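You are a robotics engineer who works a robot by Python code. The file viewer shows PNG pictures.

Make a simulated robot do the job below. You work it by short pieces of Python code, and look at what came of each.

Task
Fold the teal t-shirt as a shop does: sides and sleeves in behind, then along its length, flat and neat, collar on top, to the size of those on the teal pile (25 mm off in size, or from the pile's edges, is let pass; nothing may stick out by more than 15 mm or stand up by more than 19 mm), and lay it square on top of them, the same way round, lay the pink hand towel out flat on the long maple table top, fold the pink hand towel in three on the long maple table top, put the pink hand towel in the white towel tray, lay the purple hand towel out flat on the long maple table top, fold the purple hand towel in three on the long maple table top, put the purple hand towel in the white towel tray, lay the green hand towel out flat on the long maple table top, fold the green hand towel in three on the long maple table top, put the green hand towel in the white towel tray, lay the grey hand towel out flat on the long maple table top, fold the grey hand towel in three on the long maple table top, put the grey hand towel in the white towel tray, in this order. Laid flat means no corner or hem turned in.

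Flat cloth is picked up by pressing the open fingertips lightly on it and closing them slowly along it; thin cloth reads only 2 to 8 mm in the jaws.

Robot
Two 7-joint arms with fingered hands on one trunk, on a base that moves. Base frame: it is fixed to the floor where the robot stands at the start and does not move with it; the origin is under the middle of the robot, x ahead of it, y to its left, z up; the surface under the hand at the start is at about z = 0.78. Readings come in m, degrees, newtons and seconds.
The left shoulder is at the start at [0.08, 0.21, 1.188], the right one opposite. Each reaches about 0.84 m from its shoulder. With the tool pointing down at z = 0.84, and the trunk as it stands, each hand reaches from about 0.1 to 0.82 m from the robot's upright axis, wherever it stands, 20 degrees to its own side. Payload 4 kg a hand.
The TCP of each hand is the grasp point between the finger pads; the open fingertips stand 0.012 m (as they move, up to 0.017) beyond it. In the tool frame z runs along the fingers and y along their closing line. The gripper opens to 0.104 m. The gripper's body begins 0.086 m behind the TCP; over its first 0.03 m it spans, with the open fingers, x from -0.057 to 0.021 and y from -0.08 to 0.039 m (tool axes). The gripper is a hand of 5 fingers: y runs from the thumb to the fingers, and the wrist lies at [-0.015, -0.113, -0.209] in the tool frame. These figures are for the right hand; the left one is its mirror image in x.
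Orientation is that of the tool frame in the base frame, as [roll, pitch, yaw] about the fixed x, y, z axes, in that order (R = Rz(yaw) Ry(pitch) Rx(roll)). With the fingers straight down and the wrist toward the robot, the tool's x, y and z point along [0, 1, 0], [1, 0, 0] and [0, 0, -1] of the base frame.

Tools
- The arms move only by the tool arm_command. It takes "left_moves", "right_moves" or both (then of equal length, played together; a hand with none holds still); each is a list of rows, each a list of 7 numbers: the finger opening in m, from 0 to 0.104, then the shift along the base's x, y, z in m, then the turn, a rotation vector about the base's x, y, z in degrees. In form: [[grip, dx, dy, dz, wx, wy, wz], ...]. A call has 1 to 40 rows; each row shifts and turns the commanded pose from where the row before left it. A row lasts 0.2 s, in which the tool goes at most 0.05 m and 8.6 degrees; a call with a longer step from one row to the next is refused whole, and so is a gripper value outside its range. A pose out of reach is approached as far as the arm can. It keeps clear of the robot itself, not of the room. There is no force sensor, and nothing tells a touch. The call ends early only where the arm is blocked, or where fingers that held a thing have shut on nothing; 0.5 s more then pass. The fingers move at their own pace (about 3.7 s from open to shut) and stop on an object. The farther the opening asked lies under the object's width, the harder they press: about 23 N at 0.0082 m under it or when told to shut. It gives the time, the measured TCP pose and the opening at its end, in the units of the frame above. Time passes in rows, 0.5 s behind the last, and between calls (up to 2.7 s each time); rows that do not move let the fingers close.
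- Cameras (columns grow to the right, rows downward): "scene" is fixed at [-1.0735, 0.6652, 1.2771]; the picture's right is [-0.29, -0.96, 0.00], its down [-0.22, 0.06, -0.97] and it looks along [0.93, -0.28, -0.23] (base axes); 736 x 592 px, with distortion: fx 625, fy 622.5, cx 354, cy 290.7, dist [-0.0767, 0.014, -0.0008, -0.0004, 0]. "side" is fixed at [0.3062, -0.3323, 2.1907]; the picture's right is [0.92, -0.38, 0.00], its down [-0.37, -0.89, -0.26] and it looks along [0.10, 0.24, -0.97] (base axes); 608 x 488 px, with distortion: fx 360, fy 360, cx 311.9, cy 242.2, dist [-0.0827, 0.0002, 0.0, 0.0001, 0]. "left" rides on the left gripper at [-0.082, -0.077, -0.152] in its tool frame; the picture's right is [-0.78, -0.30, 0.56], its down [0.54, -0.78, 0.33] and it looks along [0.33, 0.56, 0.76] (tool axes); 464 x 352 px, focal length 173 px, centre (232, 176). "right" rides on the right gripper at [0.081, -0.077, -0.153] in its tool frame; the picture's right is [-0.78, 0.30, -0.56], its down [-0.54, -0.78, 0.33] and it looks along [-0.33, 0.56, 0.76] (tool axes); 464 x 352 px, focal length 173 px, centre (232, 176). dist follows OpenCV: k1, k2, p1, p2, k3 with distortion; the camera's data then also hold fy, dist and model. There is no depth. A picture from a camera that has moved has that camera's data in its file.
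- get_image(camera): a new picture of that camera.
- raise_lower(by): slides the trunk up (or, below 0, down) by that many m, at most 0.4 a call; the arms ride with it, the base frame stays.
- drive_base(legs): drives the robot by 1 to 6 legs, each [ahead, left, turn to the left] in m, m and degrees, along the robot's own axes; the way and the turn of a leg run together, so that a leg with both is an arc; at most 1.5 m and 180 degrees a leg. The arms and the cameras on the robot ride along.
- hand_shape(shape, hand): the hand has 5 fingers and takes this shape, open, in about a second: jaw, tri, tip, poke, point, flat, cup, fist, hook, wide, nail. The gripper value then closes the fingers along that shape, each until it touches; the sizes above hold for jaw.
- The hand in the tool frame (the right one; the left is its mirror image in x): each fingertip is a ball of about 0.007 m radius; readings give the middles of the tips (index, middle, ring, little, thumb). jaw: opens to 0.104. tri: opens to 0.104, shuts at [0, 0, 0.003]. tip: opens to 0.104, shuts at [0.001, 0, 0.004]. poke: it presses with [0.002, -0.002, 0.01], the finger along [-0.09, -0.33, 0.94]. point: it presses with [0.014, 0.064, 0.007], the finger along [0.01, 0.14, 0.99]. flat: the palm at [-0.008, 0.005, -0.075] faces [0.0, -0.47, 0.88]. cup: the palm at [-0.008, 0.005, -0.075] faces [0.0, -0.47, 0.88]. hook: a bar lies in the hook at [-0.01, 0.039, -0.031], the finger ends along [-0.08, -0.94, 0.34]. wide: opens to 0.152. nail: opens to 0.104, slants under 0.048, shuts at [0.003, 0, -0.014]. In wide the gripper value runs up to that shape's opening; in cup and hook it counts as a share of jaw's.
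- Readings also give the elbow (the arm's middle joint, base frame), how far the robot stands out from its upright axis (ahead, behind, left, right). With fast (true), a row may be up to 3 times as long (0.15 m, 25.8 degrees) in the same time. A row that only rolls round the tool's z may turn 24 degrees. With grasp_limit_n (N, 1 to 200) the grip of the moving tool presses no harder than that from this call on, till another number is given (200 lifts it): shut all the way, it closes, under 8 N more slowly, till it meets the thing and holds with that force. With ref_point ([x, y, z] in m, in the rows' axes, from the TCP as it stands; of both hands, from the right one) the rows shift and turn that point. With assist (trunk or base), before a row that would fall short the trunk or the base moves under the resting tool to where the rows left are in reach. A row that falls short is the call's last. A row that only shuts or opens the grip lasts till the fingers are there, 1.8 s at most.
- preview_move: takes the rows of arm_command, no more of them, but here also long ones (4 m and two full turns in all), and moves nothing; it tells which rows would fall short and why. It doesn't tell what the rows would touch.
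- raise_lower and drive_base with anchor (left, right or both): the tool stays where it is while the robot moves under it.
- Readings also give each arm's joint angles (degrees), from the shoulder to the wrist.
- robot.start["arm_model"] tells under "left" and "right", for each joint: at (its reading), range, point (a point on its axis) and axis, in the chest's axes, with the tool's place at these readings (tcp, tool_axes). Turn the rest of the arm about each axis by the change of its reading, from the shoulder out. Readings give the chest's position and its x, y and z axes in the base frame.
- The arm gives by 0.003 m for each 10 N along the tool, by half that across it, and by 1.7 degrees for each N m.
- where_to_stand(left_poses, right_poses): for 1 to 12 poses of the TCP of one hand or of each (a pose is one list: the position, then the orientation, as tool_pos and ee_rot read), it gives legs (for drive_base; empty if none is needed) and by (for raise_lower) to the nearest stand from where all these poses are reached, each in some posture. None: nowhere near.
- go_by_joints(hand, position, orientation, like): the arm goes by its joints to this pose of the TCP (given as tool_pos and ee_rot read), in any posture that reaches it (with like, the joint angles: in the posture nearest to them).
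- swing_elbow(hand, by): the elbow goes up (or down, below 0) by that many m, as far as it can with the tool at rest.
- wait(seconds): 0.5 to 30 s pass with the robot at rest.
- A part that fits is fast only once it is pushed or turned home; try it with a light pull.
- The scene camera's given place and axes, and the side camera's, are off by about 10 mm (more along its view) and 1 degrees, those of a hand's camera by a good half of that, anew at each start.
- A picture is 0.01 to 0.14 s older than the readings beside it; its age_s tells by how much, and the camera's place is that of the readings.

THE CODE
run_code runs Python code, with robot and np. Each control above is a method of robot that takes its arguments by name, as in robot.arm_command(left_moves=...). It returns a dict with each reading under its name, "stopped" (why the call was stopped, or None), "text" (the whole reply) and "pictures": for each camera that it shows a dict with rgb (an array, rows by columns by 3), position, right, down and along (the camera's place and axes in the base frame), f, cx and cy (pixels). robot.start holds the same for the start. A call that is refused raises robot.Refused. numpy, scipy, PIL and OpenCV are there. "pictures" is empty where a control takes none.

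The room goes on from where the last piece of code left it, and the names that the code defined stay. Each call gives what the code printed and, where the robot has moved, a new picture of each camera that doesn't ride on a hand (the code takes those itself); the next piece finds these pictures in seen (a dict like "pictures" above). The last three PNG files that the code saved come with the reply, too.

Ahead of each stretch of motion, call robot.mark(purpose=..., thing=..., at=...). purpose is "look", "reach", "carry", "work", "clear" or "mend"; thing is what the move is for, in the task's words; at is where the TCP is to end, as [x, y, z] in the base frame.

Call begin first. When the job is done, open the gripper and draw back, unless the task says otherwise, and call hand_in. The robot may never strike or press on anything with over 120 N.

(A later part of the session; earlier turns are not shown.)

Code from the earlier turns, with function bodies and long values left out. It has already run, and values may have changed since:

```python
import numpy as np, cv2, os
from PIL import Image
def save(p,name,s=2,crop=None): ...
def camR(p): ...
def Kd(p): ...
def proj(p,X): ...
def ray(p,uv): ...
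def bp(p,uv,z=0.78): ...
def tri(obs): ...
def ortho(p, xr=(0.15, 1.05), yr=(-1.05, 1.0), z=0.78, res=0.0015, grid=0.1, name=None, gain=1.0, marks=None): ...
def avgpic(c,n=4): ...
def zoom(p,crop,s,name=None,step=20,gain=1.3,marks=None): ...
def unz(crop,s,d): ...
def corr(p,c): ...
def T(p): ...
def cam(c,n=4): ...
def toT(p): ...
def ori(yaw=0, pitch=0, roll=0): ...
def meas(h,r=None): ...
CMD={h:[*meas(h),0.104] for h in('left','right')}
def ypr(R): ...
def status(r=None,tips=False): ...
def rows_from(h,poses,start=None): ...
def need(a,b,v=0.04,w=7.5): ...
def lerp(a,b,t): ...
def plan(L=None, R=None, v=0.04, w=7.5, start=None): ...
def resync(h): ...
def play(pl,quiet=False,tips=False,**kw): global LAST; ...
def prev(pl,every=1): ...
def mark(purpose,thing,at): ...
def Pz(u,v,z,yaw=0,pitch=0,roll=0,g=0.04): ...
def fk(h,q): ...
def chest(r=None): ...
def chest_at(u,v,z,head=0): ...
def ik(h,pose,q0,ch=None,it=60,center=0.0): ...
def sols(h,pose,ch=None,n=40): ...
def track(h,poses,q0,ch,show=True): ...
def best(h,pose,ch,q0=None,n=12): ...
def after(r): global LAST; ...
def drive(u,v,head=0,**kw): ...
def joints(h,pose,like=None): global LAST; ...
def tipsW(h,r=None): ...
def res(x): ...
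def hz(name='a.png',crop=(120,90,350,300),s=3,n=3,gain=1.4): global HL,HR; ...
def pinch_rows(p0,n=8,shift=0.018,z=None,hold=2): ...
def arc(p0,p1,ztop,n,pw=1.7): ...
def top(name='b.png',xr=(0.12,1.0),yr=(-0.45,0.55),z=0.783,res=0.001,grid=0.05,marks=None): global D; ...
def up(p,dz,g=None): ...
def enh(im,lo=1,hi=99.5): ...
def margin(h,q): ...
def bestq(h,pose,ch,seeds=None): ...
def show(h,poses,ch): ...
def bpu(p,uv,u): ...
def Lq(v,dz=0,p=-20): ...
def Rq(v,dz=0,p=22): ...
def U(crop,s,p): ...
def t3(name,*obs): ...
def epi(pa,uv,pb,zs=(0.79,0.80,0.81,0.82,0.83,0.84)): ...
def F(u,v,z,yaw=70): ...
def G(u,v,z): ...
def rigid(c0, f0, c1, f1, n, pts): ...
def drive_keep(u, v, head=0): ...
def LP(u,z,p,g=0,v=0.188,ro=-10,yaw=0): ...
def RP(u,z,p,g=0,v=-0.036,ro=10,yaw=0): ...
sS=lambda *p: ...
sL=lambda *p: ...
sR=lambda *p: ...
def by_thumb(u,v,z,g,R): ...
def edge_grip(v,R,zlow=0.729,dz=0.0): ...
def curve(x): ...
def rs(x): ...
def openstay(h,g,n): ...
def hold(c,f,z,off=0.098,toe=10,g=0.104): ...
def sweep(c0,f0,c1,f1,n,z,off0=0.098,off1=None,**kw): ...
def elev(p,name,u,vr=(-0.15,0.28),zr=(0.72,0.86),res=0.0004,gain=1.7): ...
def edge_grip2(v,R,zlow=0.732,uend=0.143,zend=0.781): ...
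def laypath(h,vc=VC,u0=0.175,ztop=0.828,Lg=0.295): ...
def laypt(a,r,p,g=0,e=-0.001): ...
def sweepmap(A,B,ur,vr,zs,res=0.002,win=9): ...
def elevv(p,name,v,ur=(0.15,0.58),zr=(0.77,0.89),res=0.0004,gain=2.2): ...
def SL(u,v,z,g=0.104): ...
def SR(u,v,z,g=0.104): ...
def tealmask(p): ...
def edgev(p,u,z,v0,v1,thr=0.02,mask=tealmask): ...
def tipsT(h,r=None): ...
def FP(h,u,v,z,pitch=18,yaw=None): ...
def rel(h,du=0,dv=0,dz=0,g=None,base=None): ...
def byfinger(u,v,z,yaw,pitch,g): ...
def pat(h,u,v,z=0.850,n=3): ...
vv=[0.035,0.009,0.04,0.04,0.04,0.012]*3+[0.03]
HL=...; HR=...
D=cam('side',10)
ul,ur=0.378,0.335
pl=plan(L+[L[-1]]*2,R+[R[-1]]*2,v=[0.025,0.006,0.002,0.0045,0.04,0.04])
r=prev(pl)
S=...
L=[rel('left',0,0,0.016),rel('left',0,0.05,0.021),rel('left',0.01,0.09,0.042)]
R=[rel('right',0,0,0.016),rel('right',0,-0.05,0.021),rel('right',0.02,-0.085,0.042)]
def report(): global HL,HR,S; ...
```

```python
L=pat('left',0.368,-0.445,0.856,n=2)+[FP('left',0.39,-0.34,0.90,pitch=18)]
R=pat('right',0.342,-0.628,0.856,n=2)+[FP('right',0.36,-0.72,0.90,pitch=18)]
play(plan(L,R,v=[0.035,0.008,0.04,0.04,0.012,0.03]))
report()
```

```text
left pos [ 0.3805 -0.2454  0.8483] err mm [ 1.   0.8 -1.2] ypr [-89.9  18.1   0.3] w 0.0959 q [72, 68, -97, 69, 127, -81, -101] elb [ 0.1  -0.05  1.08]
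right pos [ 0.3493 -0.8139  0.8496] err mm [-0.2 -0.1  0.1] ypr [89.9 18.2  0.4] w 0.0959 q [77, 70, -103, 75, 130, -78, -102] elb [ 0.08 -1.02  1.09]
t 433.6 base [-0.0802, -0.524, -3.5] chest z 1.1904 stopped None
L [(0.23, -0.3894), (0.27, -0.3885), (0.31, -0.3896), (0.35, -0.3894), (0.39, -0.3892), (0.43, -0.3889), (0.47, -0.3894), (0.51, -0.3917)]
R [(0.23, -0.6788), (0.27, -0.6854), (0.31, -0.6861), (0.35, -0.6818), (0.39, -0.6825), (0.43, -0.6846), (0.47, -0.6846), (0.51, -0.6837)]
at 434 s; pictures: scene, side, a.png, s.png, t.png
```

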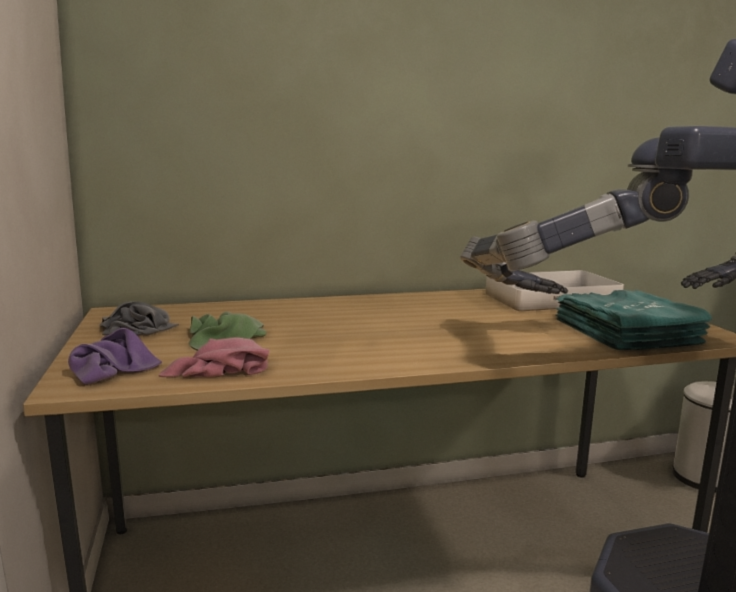

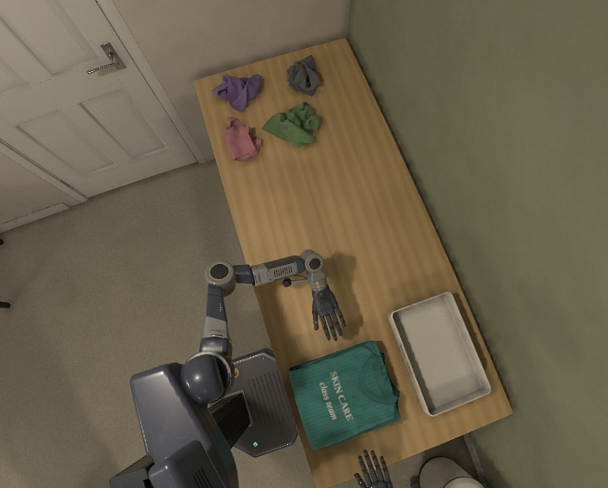

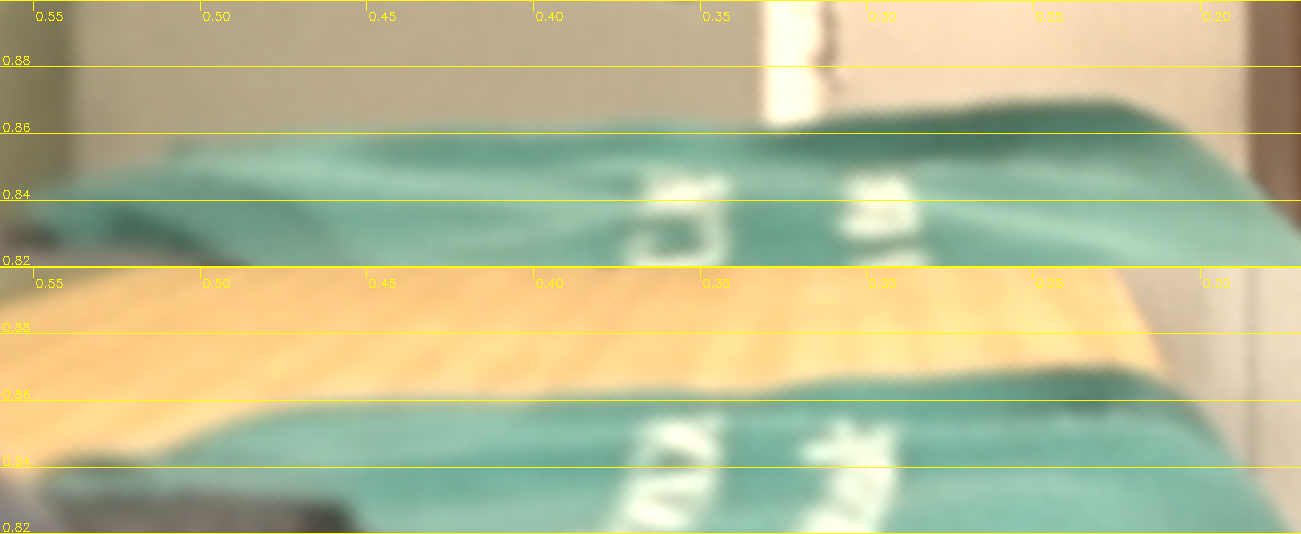

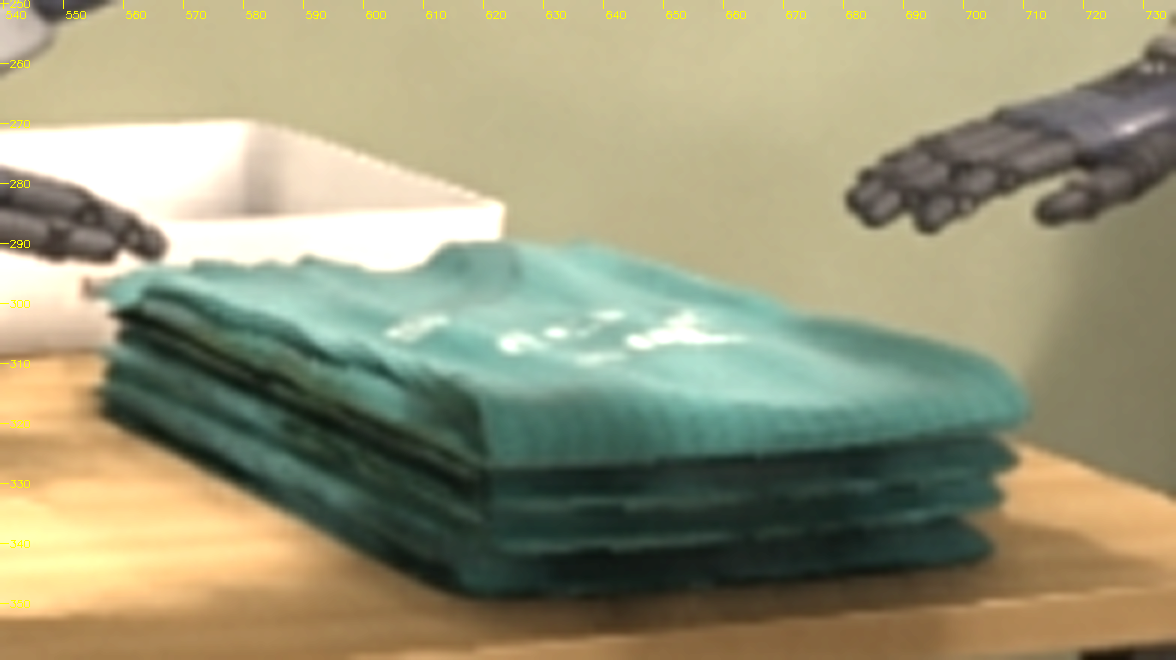

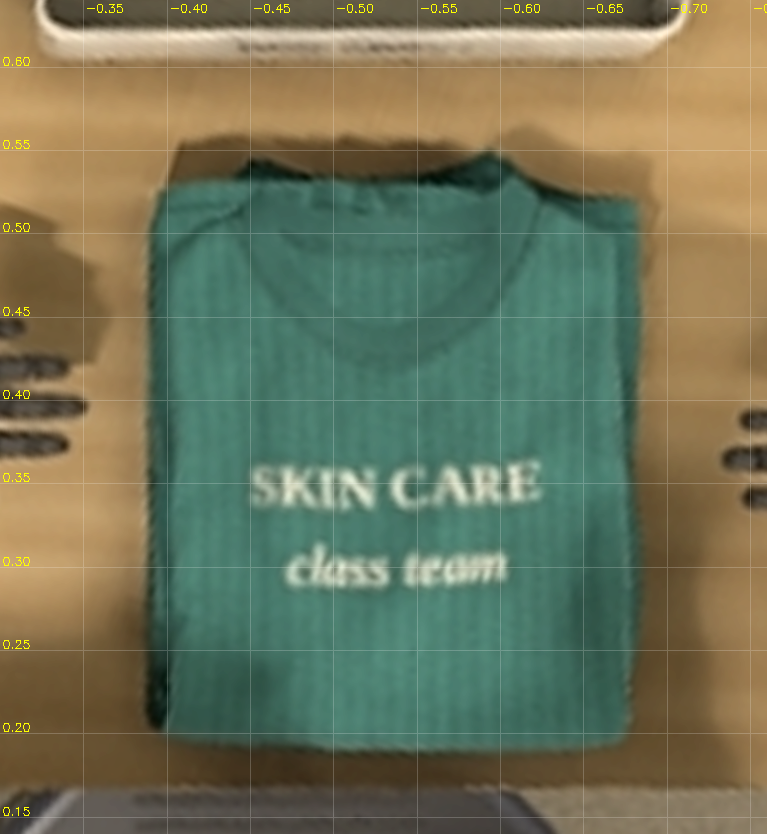

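```python
D=cam('side',16); S=cam('scene',16)
ortho(toT(D),(0.14,0.86),(0.38,1.02),z=0.795,res=0.0007,grid=0.05,name='t.png',gain=1.7)
zoom(S,(55,290,285,395),6,'s.png',gain=1.9,step=20);
```

```text
at 434 s; pictures: t.png, s.png
```

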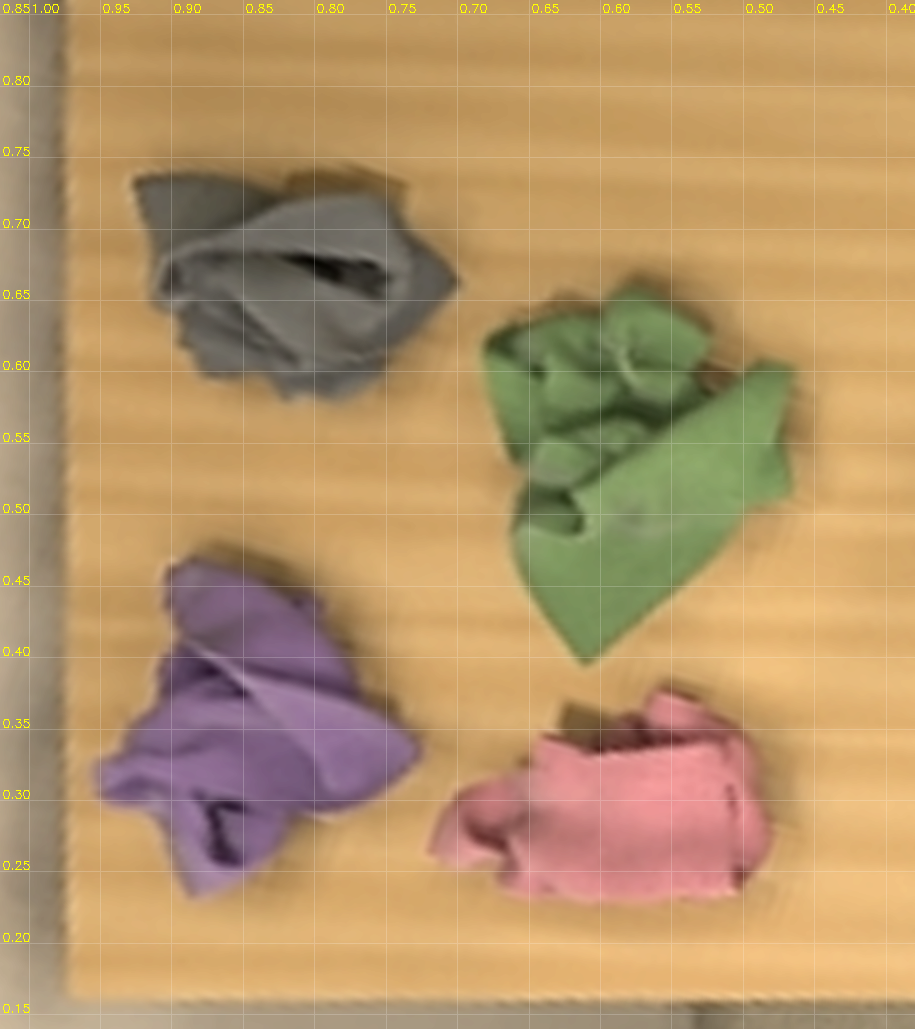

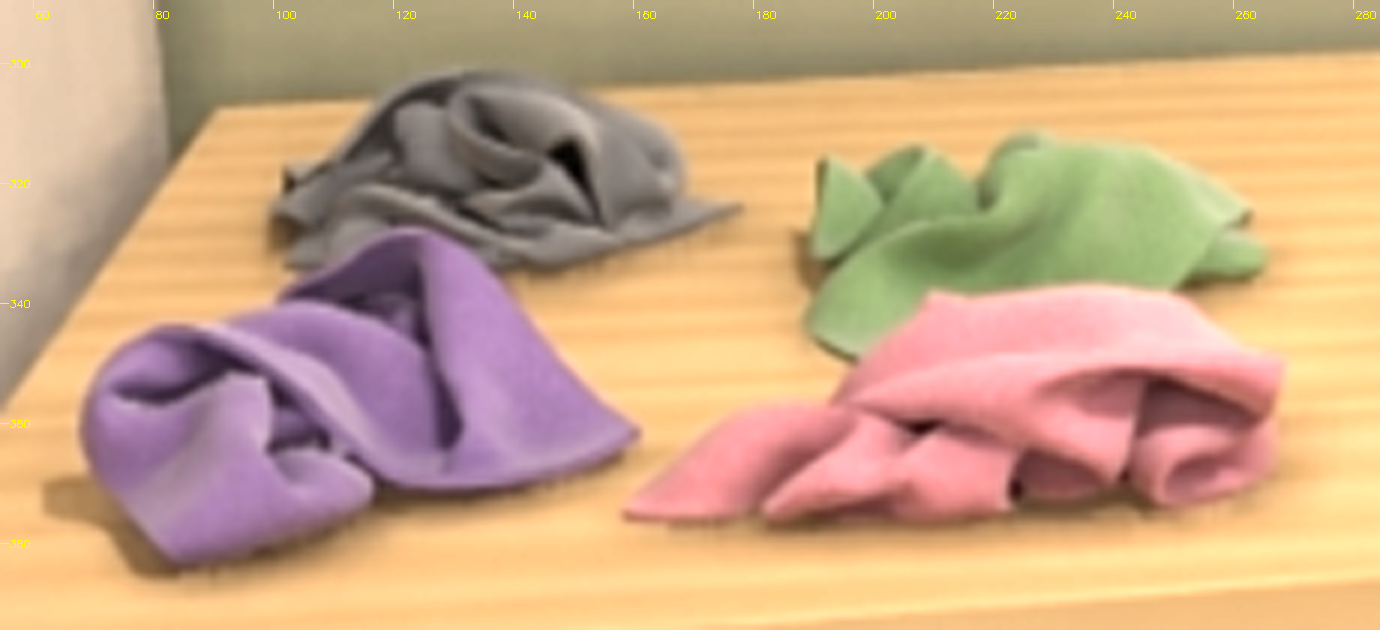

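```python
mark('clear','teal t-shirt',(0.34,-0.69,0.98))
pl=plan([Pz(0.34,-0.33,0.98,0,5,0,0.104)],[Pz(0.34,-0.69,0.98,0,5,0,0.104)],v=0.035,w=8.4)
r=prev(pl)
if 'every row' in r['text']:
    play(pl)
    for h in('left','right'):
        r=robot.hand_shape(shape='jaw',hand=h)
    after(r); CMD['left'][2]=CMD['right'][2]=0.104
    hz('h.png',(200,60,464,352),2.5)
    for nm,B,v0,v1 in(('L',HL,-0.41,-0.34),('R',HR,-0.65,-0.72)):
        print(nm,[(u,float(round(edgev(B,u,0.846,v0,v1),4))) for u in (0.23,0.27,0.31,0.35,0.39,0.43,0.47,0.50)])
    print(r['stands out'])
```

```text
11 rows, every 1 : every row is in reach
left fingertips at the last pose, as now bent (base frame): [[0.412, -0.369, 1.013], [0.424, -0.348, 1.007], [0.417, -0.324, 1.012], [0.394, -0.301, 1.022], [0.368, -0.395, 1.031]]
right fingertips at the last pose, as now bent (base frame): [[0.389, -0.704, 1.014], [0.398, -0.728, 1.009], [0.389, -0.749, 1.013], [0.363, -0.77, 1.023], [0.35, -0.673, 1.032]]
left pos [ 0.3398 -0.3294  0.9802] err mm [-0.2  0.6  0.2] ypr [ 0.   5.2 -0.1] w 0.0959 q [71, 89, -94, 138, 46, -74, 74] elb [ 0.11 -0.03  1.19]
right pos [ 0.3391 -0.6896  0.981 ] err mm [-0.9  0.4  1. ] ypr [-0.3  5.1  0.2] w 0.0959 q [58, 77, -89, 138, 41, -90, 75] elb [ 0.17 -1.    1.12]
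t 436.9 base [-0.0802, -0.524, -3.5] chest z 1.1903 stopped None
left pos [ 0.3408 -0.3297  0.9793] err mm [0. 0. 0.] ypr [-0.1  5.   0. ] w 0.1036 q [71, 89, -94, 138, 46, -74, 74] elb [ 0.11 -0.03  1.19]
right pos [ 0.3392 -0.6893  0.9805] err mm [0. 0. 0.] ypr [-0.2  4.9  0.2] w 0.099 q [58, 78, -89, 138, 41, -90, 75] elb [ 0.17 -1.    1.12]
t 438.7 base [-0.0802, -0.524, -3.5] chest z 1.1904 stopped None
L [(0.23, -0.3896), (0.27, -0.3864), (0.31, -0.3873), (0.35, -0.3896), (0.39, -0.3878), (0.43, -0.3845), (0.47, -0.3892), (0.5, -0.3906)]
R [(0.23, -0.6708), (0.27, -0.6776), (0.31, -0.6779), (0.35, -0.6746), (0.39, -0.6765), (0.43, -0.6783), (0.47, -0.6783), (0.5, -0.6772)]
[0.47, 0.27, 0.56, 0.53]
at 439 s; pictures: scene, side, h.png
```

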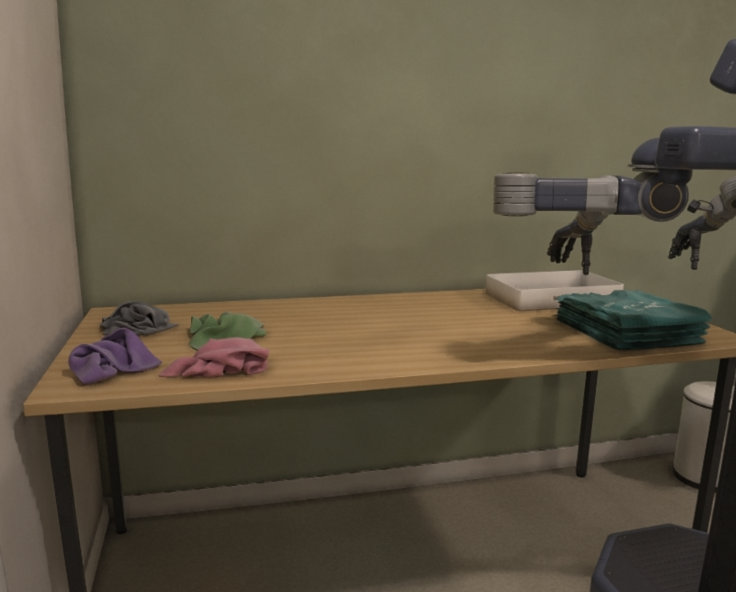

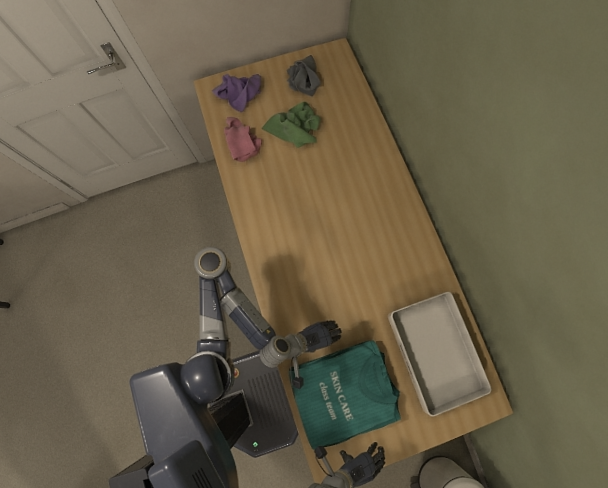

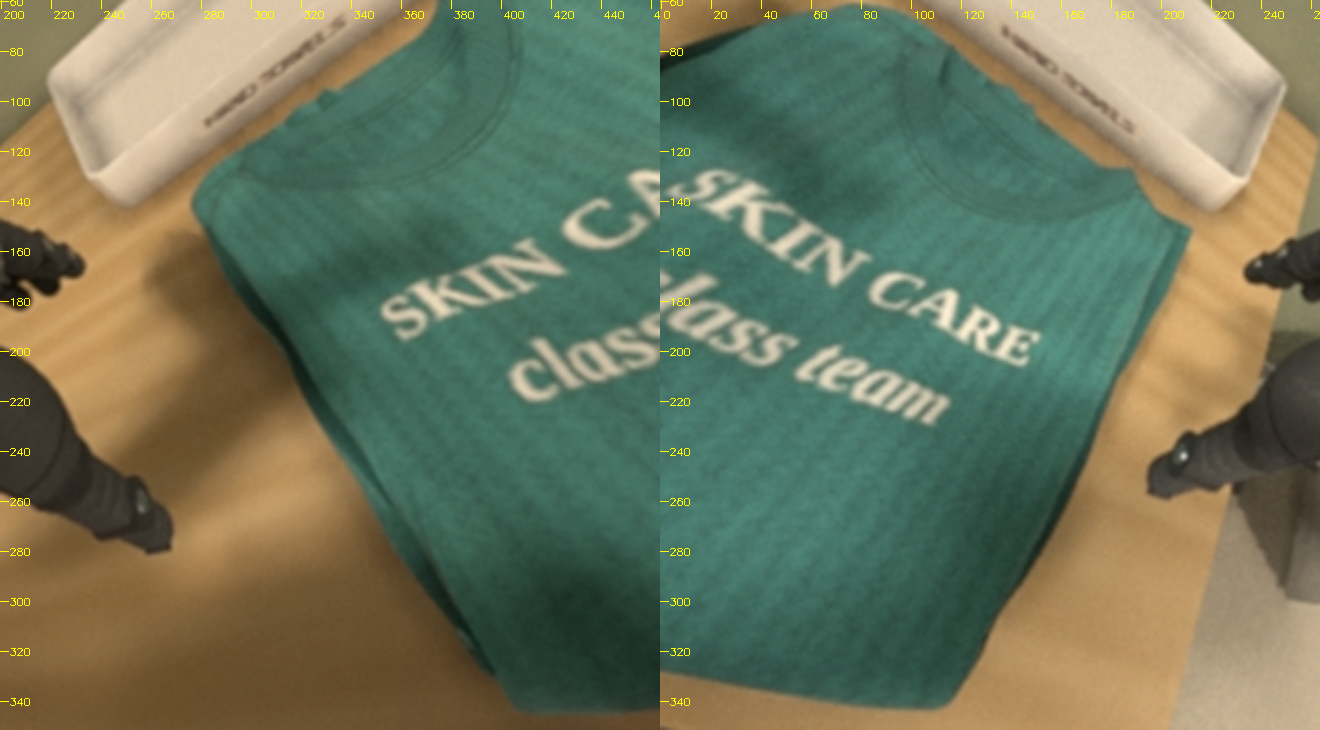

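```python
mark('reach','pink hand towel',(0.22,0.58,0.98))
r=drive(-0.2,0.38,0)
hz('h.png',(0,0,464,352),1.5)
```

```text
left pos [0.1839 0.5696 0.9792] err mm [0. 0. 0.] ypr [ 0.4  5.  -0. ] w 0.1036 q [71, 89, -94, 138, 46, -74, 74] elb [-0.05  0.87  1.19]
right pos [0.1854 0.2102 0.9802] err mm [0. 0. 0.] ypr [0.3 4.9 0.2] w 0.0966 q [58, 78, -89, 138, 41, -90, 75] elb [ 0.02 -0.1   1.12]
t 443.8 base [-0.1781, 0.3803, -3.4] chest z 1.1903 stopped None
base T [-0.202  0.368  0.   ]
at 444 s; pictures: scene, side, h.png
```

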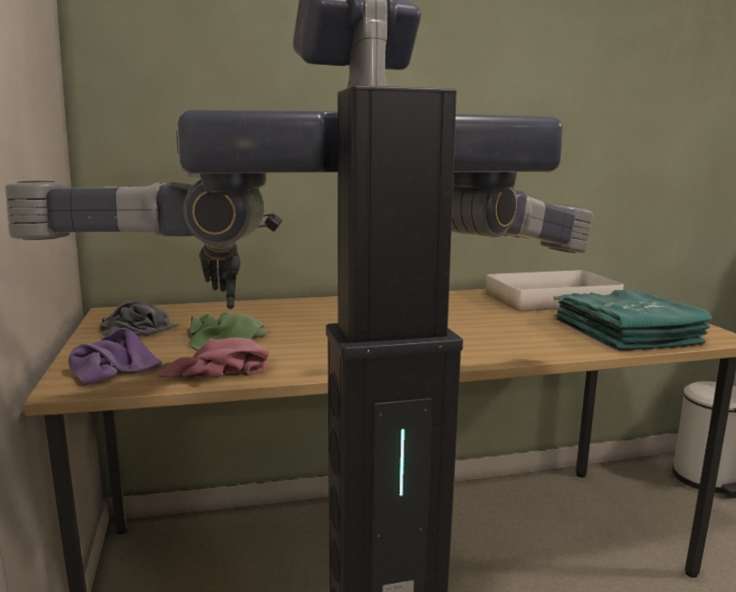

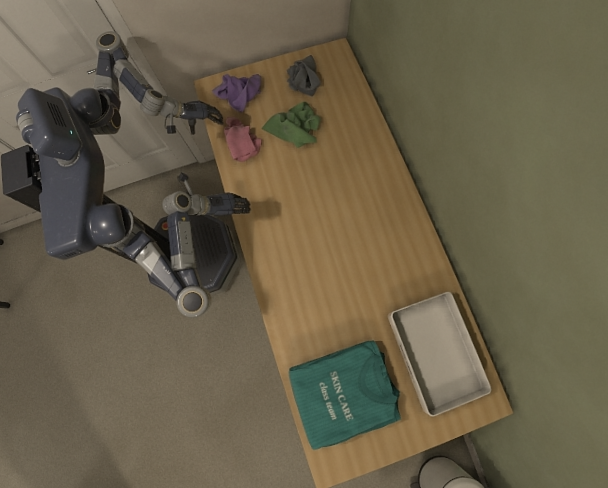

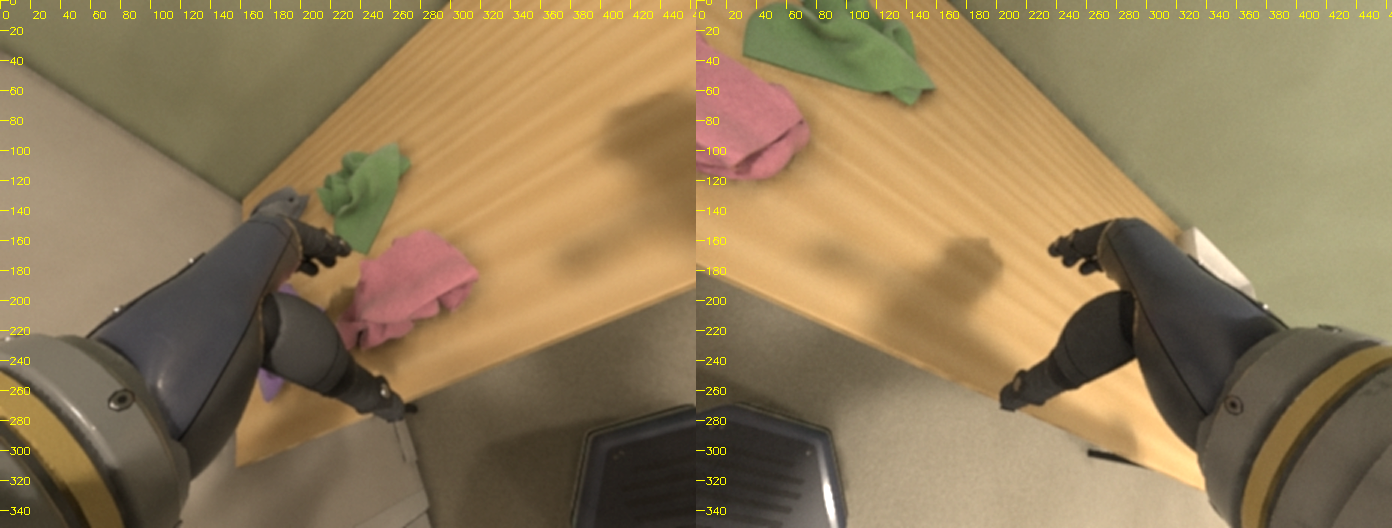

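```python
HL=cam('left',12);HR=cam('right',12); S=cam('scene',16)
def sharp(im,s=1.2,a=1.0):
    f=im.astype(np.float32); return np.clip(f+a*(f-cv2.GaussianBlur(f,(0,0),s)),0,255).astype(np.uint8)
def zs(p,crop,s,name=None,gain=1.5,step=10,a=1.0,marks=None):
    q=dict(p); q['rgb']=np.asarray(p['rgb']).astype(np.float32); q['rgb']=q['rgb']+a*(q['rgb']-cv2.GaussianBlur(q['rgb'],(0,0),1.3))
    return zoom(q,crop,s,name,step=step,gain=gain,marks=marks)
zs(HL,(215,140,330,245),9,'a.png'); zs(HR,(0,15,100,130),8,'b.png'); zs(S,(150,325,280,390),10,'s.png');
```

```text
at 447 s; pictures: a.png, b.png, s.png
```

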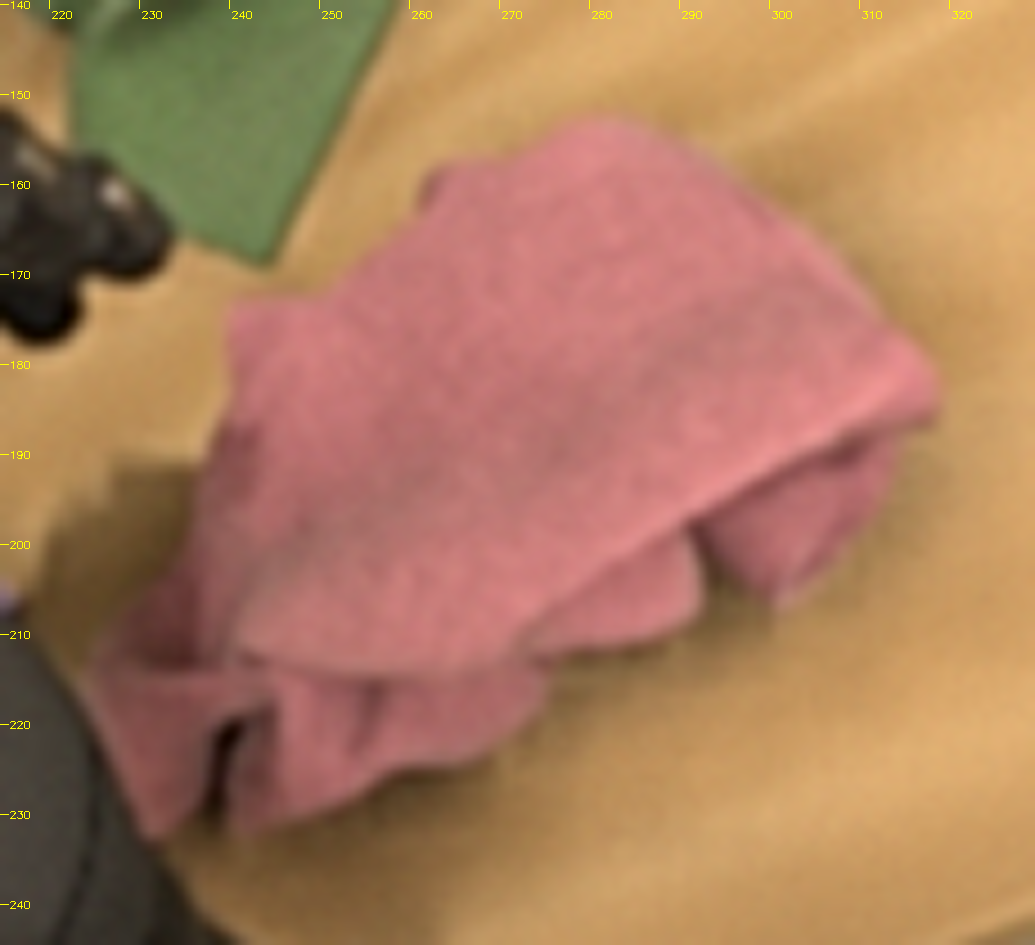

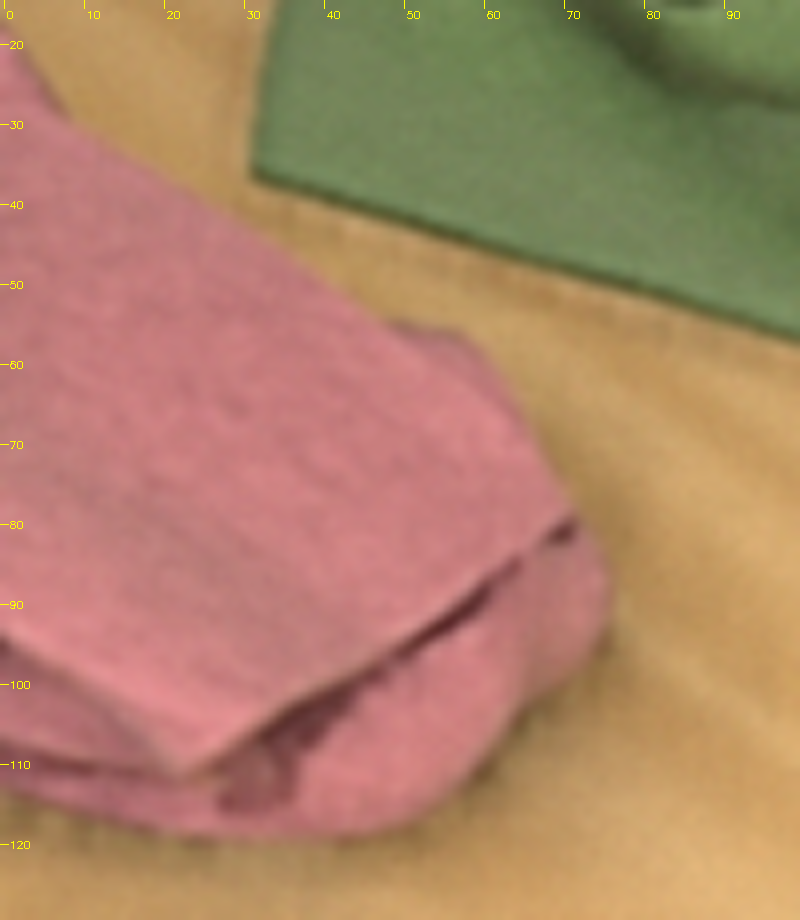

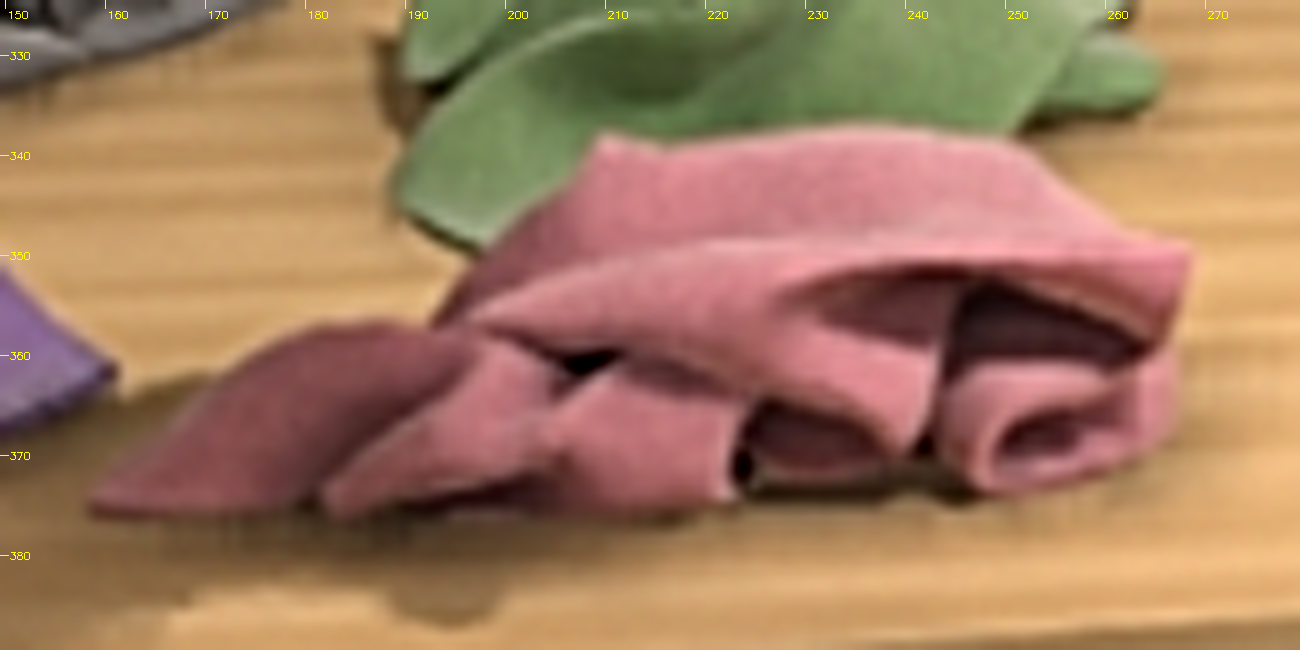

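```python
import inspect
top('a.png',(0.1,1.0),(-0.1,1.0),0.80,0.001,0.05)
S=cam('scene',3)
zs(S,(120,280,330,400),5,'b.png')
```

```text
at 449 s; pictures: a.png, b.png
```

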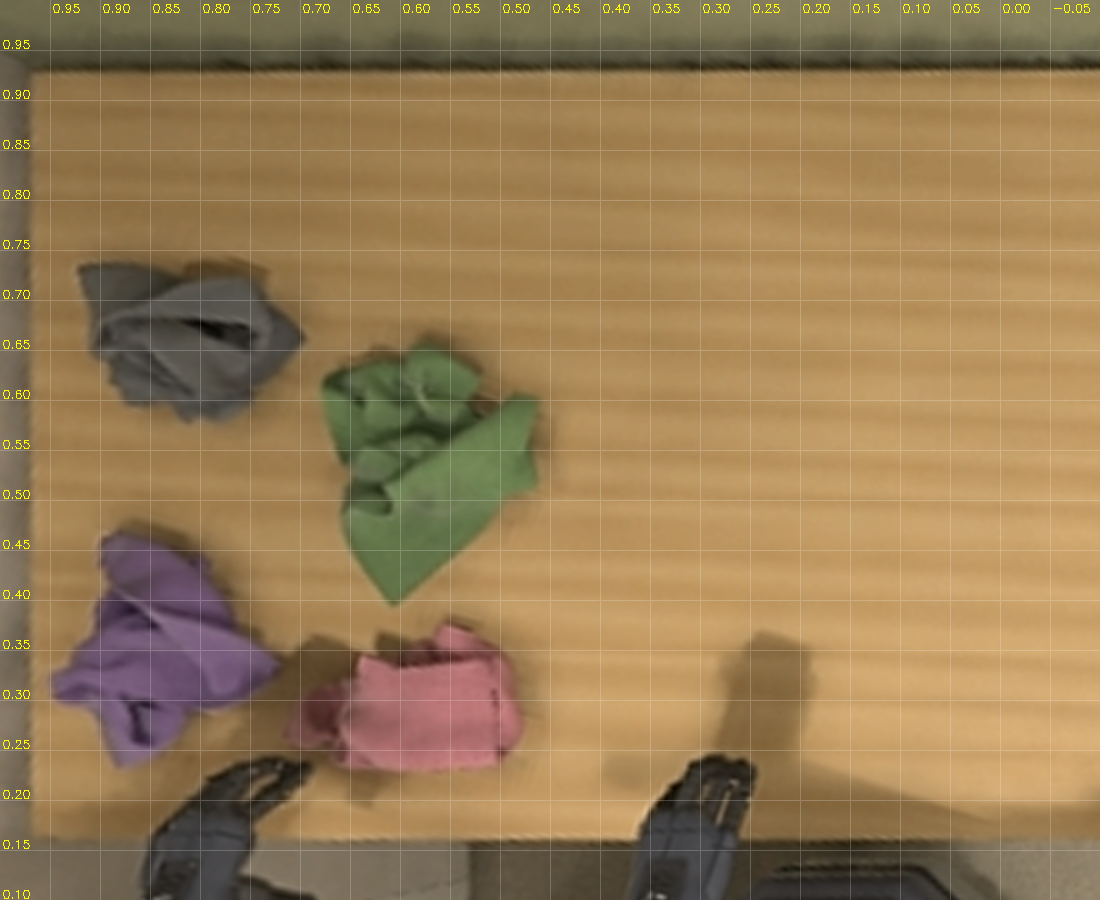

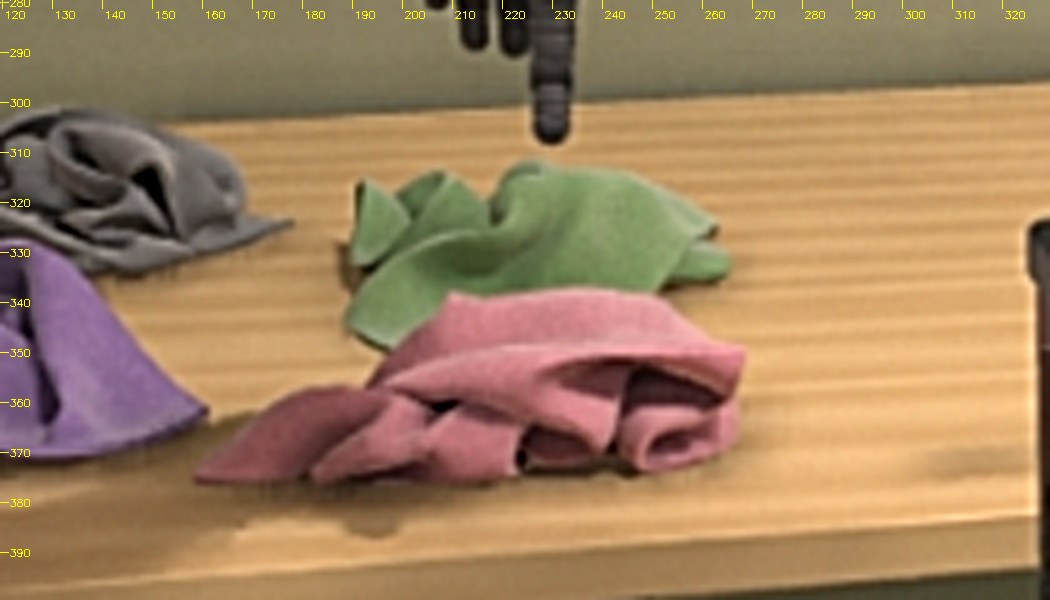

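```python
HL=cam('left',4);HR=cam('right',4)
zs(HL,(190,130,340,260),7,'a.png',gain=1.5)
zs(HR,(0,70,110,170),8,'b.png',gain=1.5)
Image.fromarray(np.hstack([np.asarray(HL['rgb']).astype(np.uint8),np.asarray(HR['rgb']).astype(np.uint8)])).save('c.png')
print(T(HL['position']),T(HR['position']))
```

```text
[0.09949175 0.49472218 1.12399602] [0.09290157 0.29147433 1.13023158]
at 451 s; pictures: a.png, b.png, c.png
```

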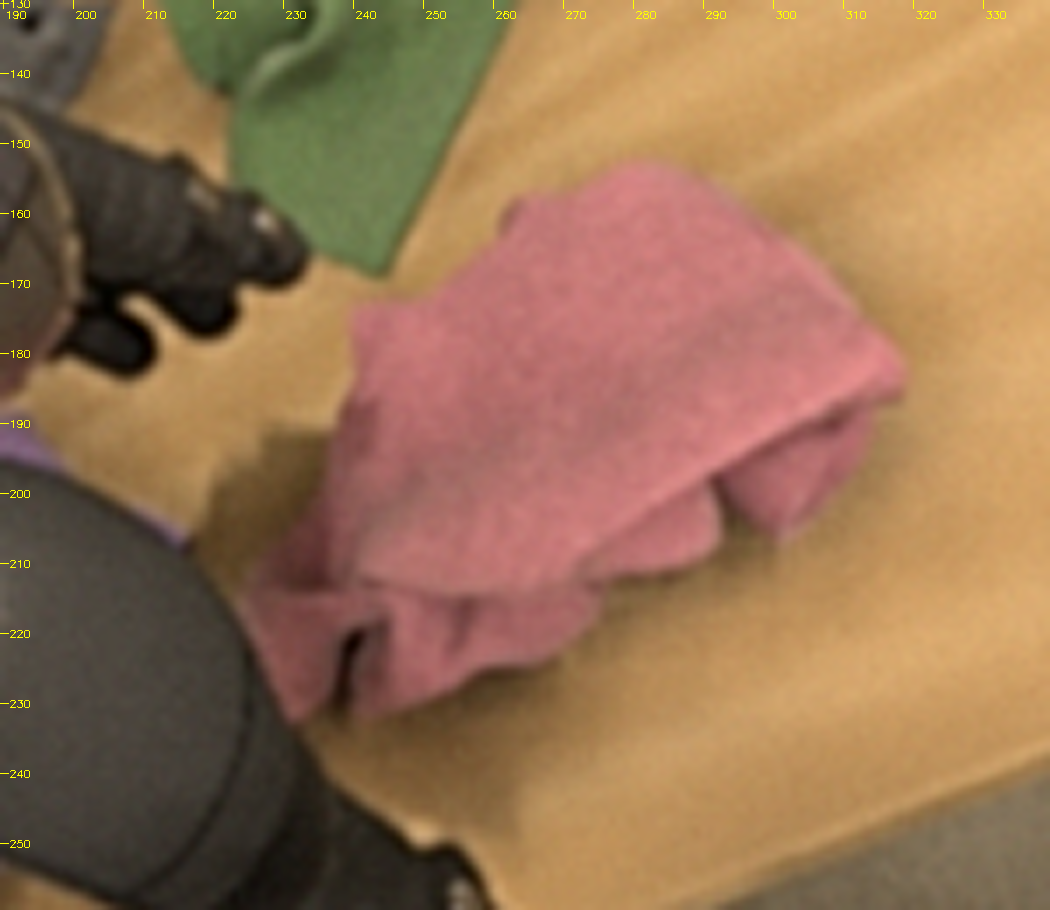

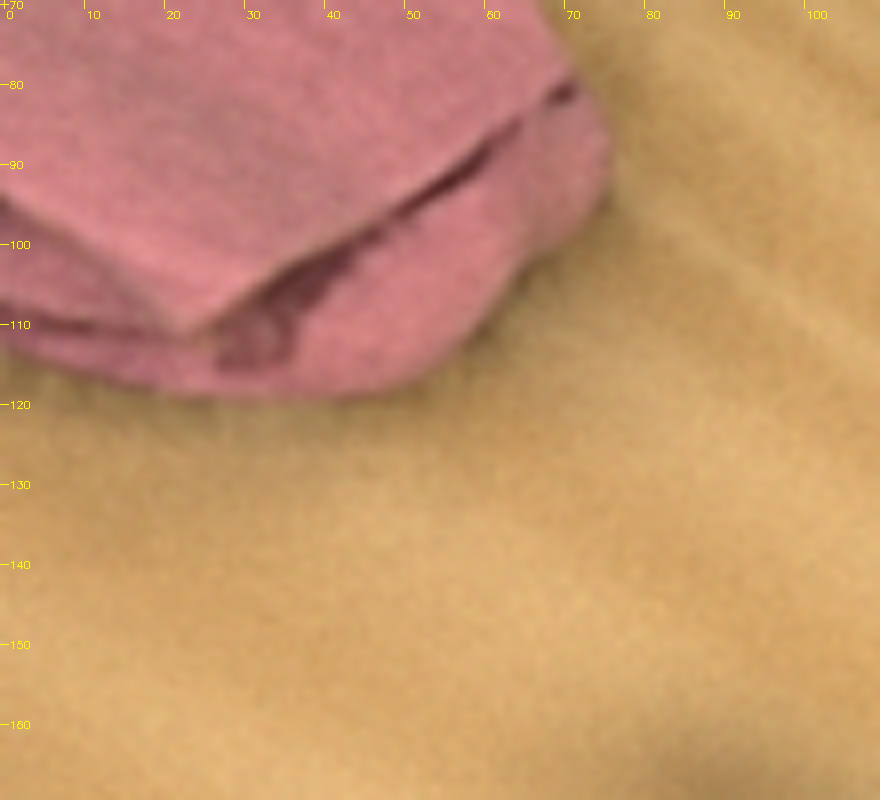

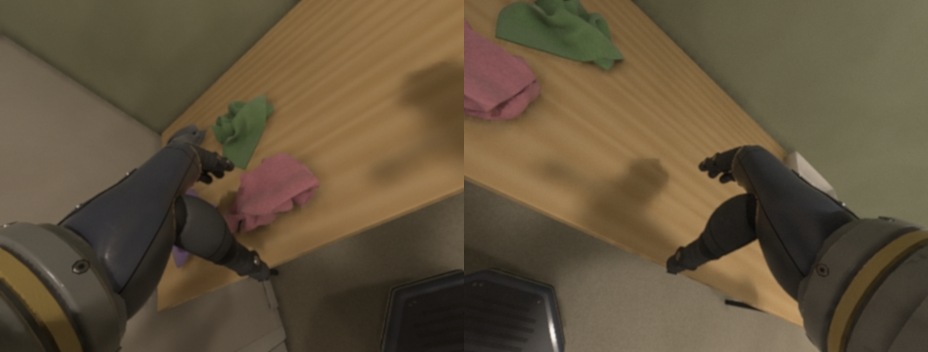

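```python
t3('b tip',(S,(158.5,375)),(HL,(231,232.5)))
t3('c tip',(S,(182,375)),(HL,(241,231.5)))
print(T(bp(HL,(231,232.5),0.785)),T(bp(S,(158.5,375),0.785)))
print(T(bp(HL,(241,231.5),0.785)),T(bp(S,(182,375),0.785)))
t3('b ridge',(S,(180,357.5)),(HL,(225,214.5)))
t3('b ridge2',(S,(197,359)),(HL,(242,215)))
top('a.png',(0.18,0.42),(0.58,0.82),0.80,0.0003,0.02)
S=cam('scene',8)
zs(S,(150,340,230,385),12,'b.png',gain=1.9,a=1.5)
HL=cam('left',8)
zs(HL,(215,195,275,240),16,'c.png',gain=1.9,a=1.5)
```

```text
b tip [0.258 0.723 0.776] [[3.8, 2.2], [-3.9, 0.5]]
c tip [0.241 0.679 0.785] [[-0.2, -0.1], [0.2, -0.0]]
[[0.2502957  0.70609404 0.785     ]] [[0.24972194 0.72976302 0.785     ]]
[[0.24128759 0.6796745  0.785     ]] [[0.23954772 0.67867903 0.785     ]]
b ridge [0.28  0.686 0.815] [[-1.7, -1.1], [2.0, -0.1]]
b ridge2 [0.259 0.647 0.815] [[-1.1, -0.6], [1.3, -0.2]]
at 455 s; pictures: a.png, b.png, c.png
```

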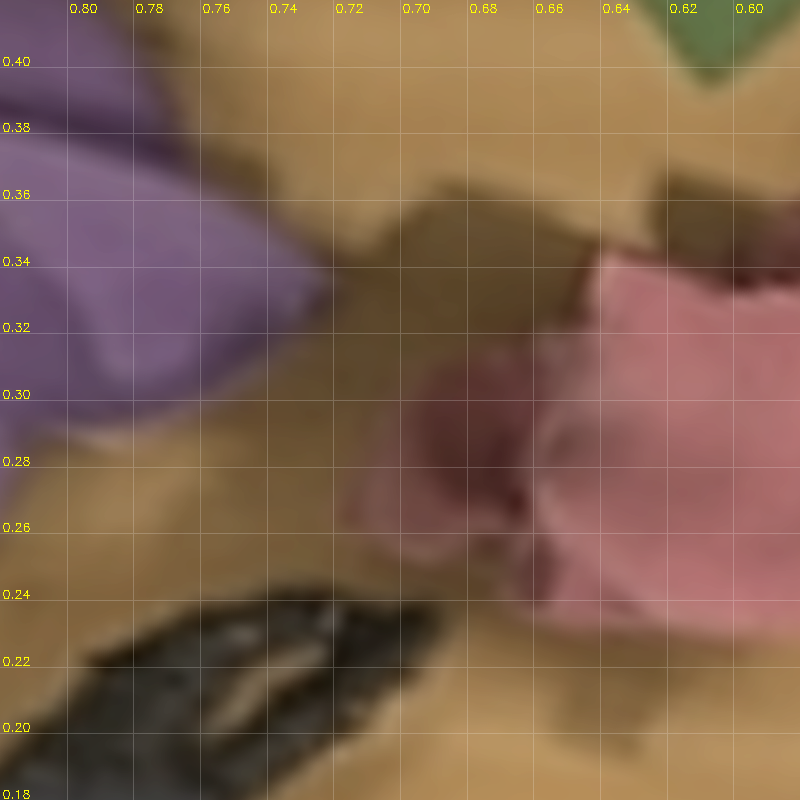

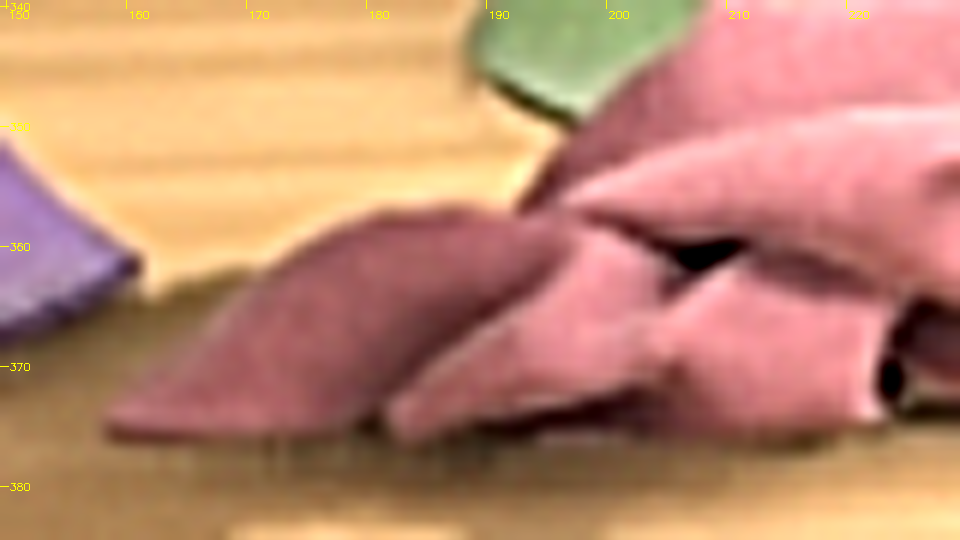

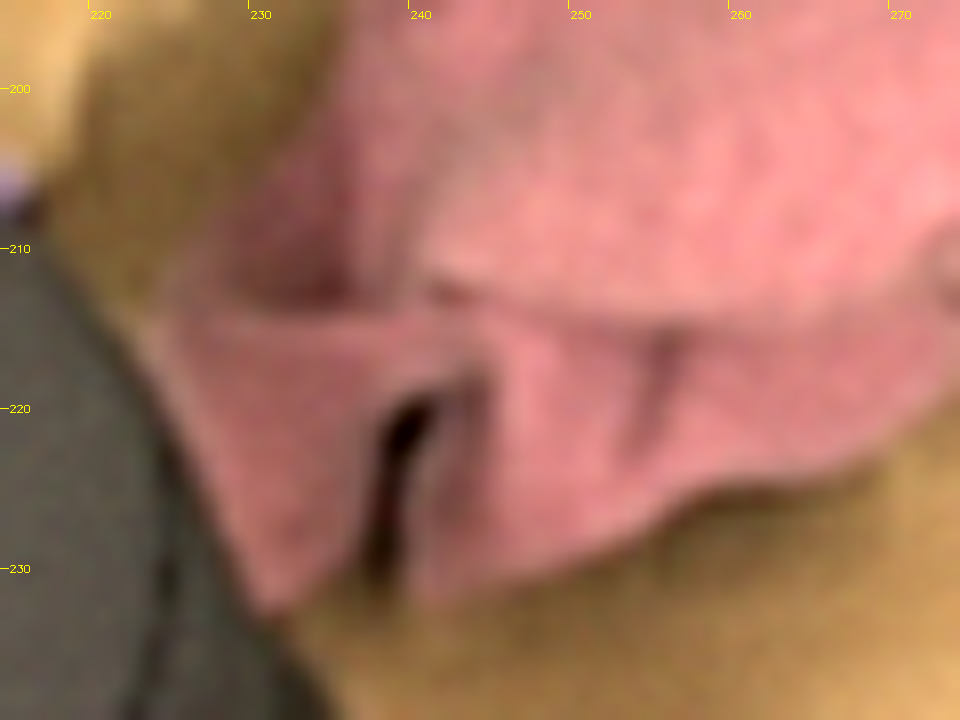

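```python
mark('reach','pink hand towel',(0.268,0.70,0.795))
pl=plan(L=[Pz(0.265,0.70,0.885,yaw=0,pitch=2,g=0.07)])
print('every row' in prev(pl)['text'])
play(pl)
HL=cam('left',6)
zs(HL,(190,110,370,270),6,'a.png',gain=1.7,a=1.2)
S=cam('scene',4)
zs(S,(120,280,300,400),6,'b.png')
```

```text
5 rows, every 1 : every row is in reach
left fingertips at the last pose, as now bent (base frame): [[0.367, 0.672, 0.885], [0.368, 0.689, 0.884], [0.369, 0.706, 0.888], [0.367, 0.721, 0.907], [0.25, 0.686, 0.882]]
True
left pos [0.2647 0.6999 0.8853] err mm [-0.3 -0.1  0.3] ypr [ 0.1  2.  -0.1] w 0.0689 q [81, 84, -108, 108, 51, -43, 45] elb [-0.1   0.88  1.17]
right pos [0.1848 0.211  0.9806] err mm [-0.5  0.8  0.4] ypr [0.3 4.9 0.2] w 0.0966 q [58, 77, -89, 138, 41, -90, 75] elb [ 0.02 -0.1   1.12]
t 456.7 base [-0.1782, 0.3803, -3.4] chest z 1.1905 stopped None
at 458 s; pictures: scene, side, a.png, b.png
```

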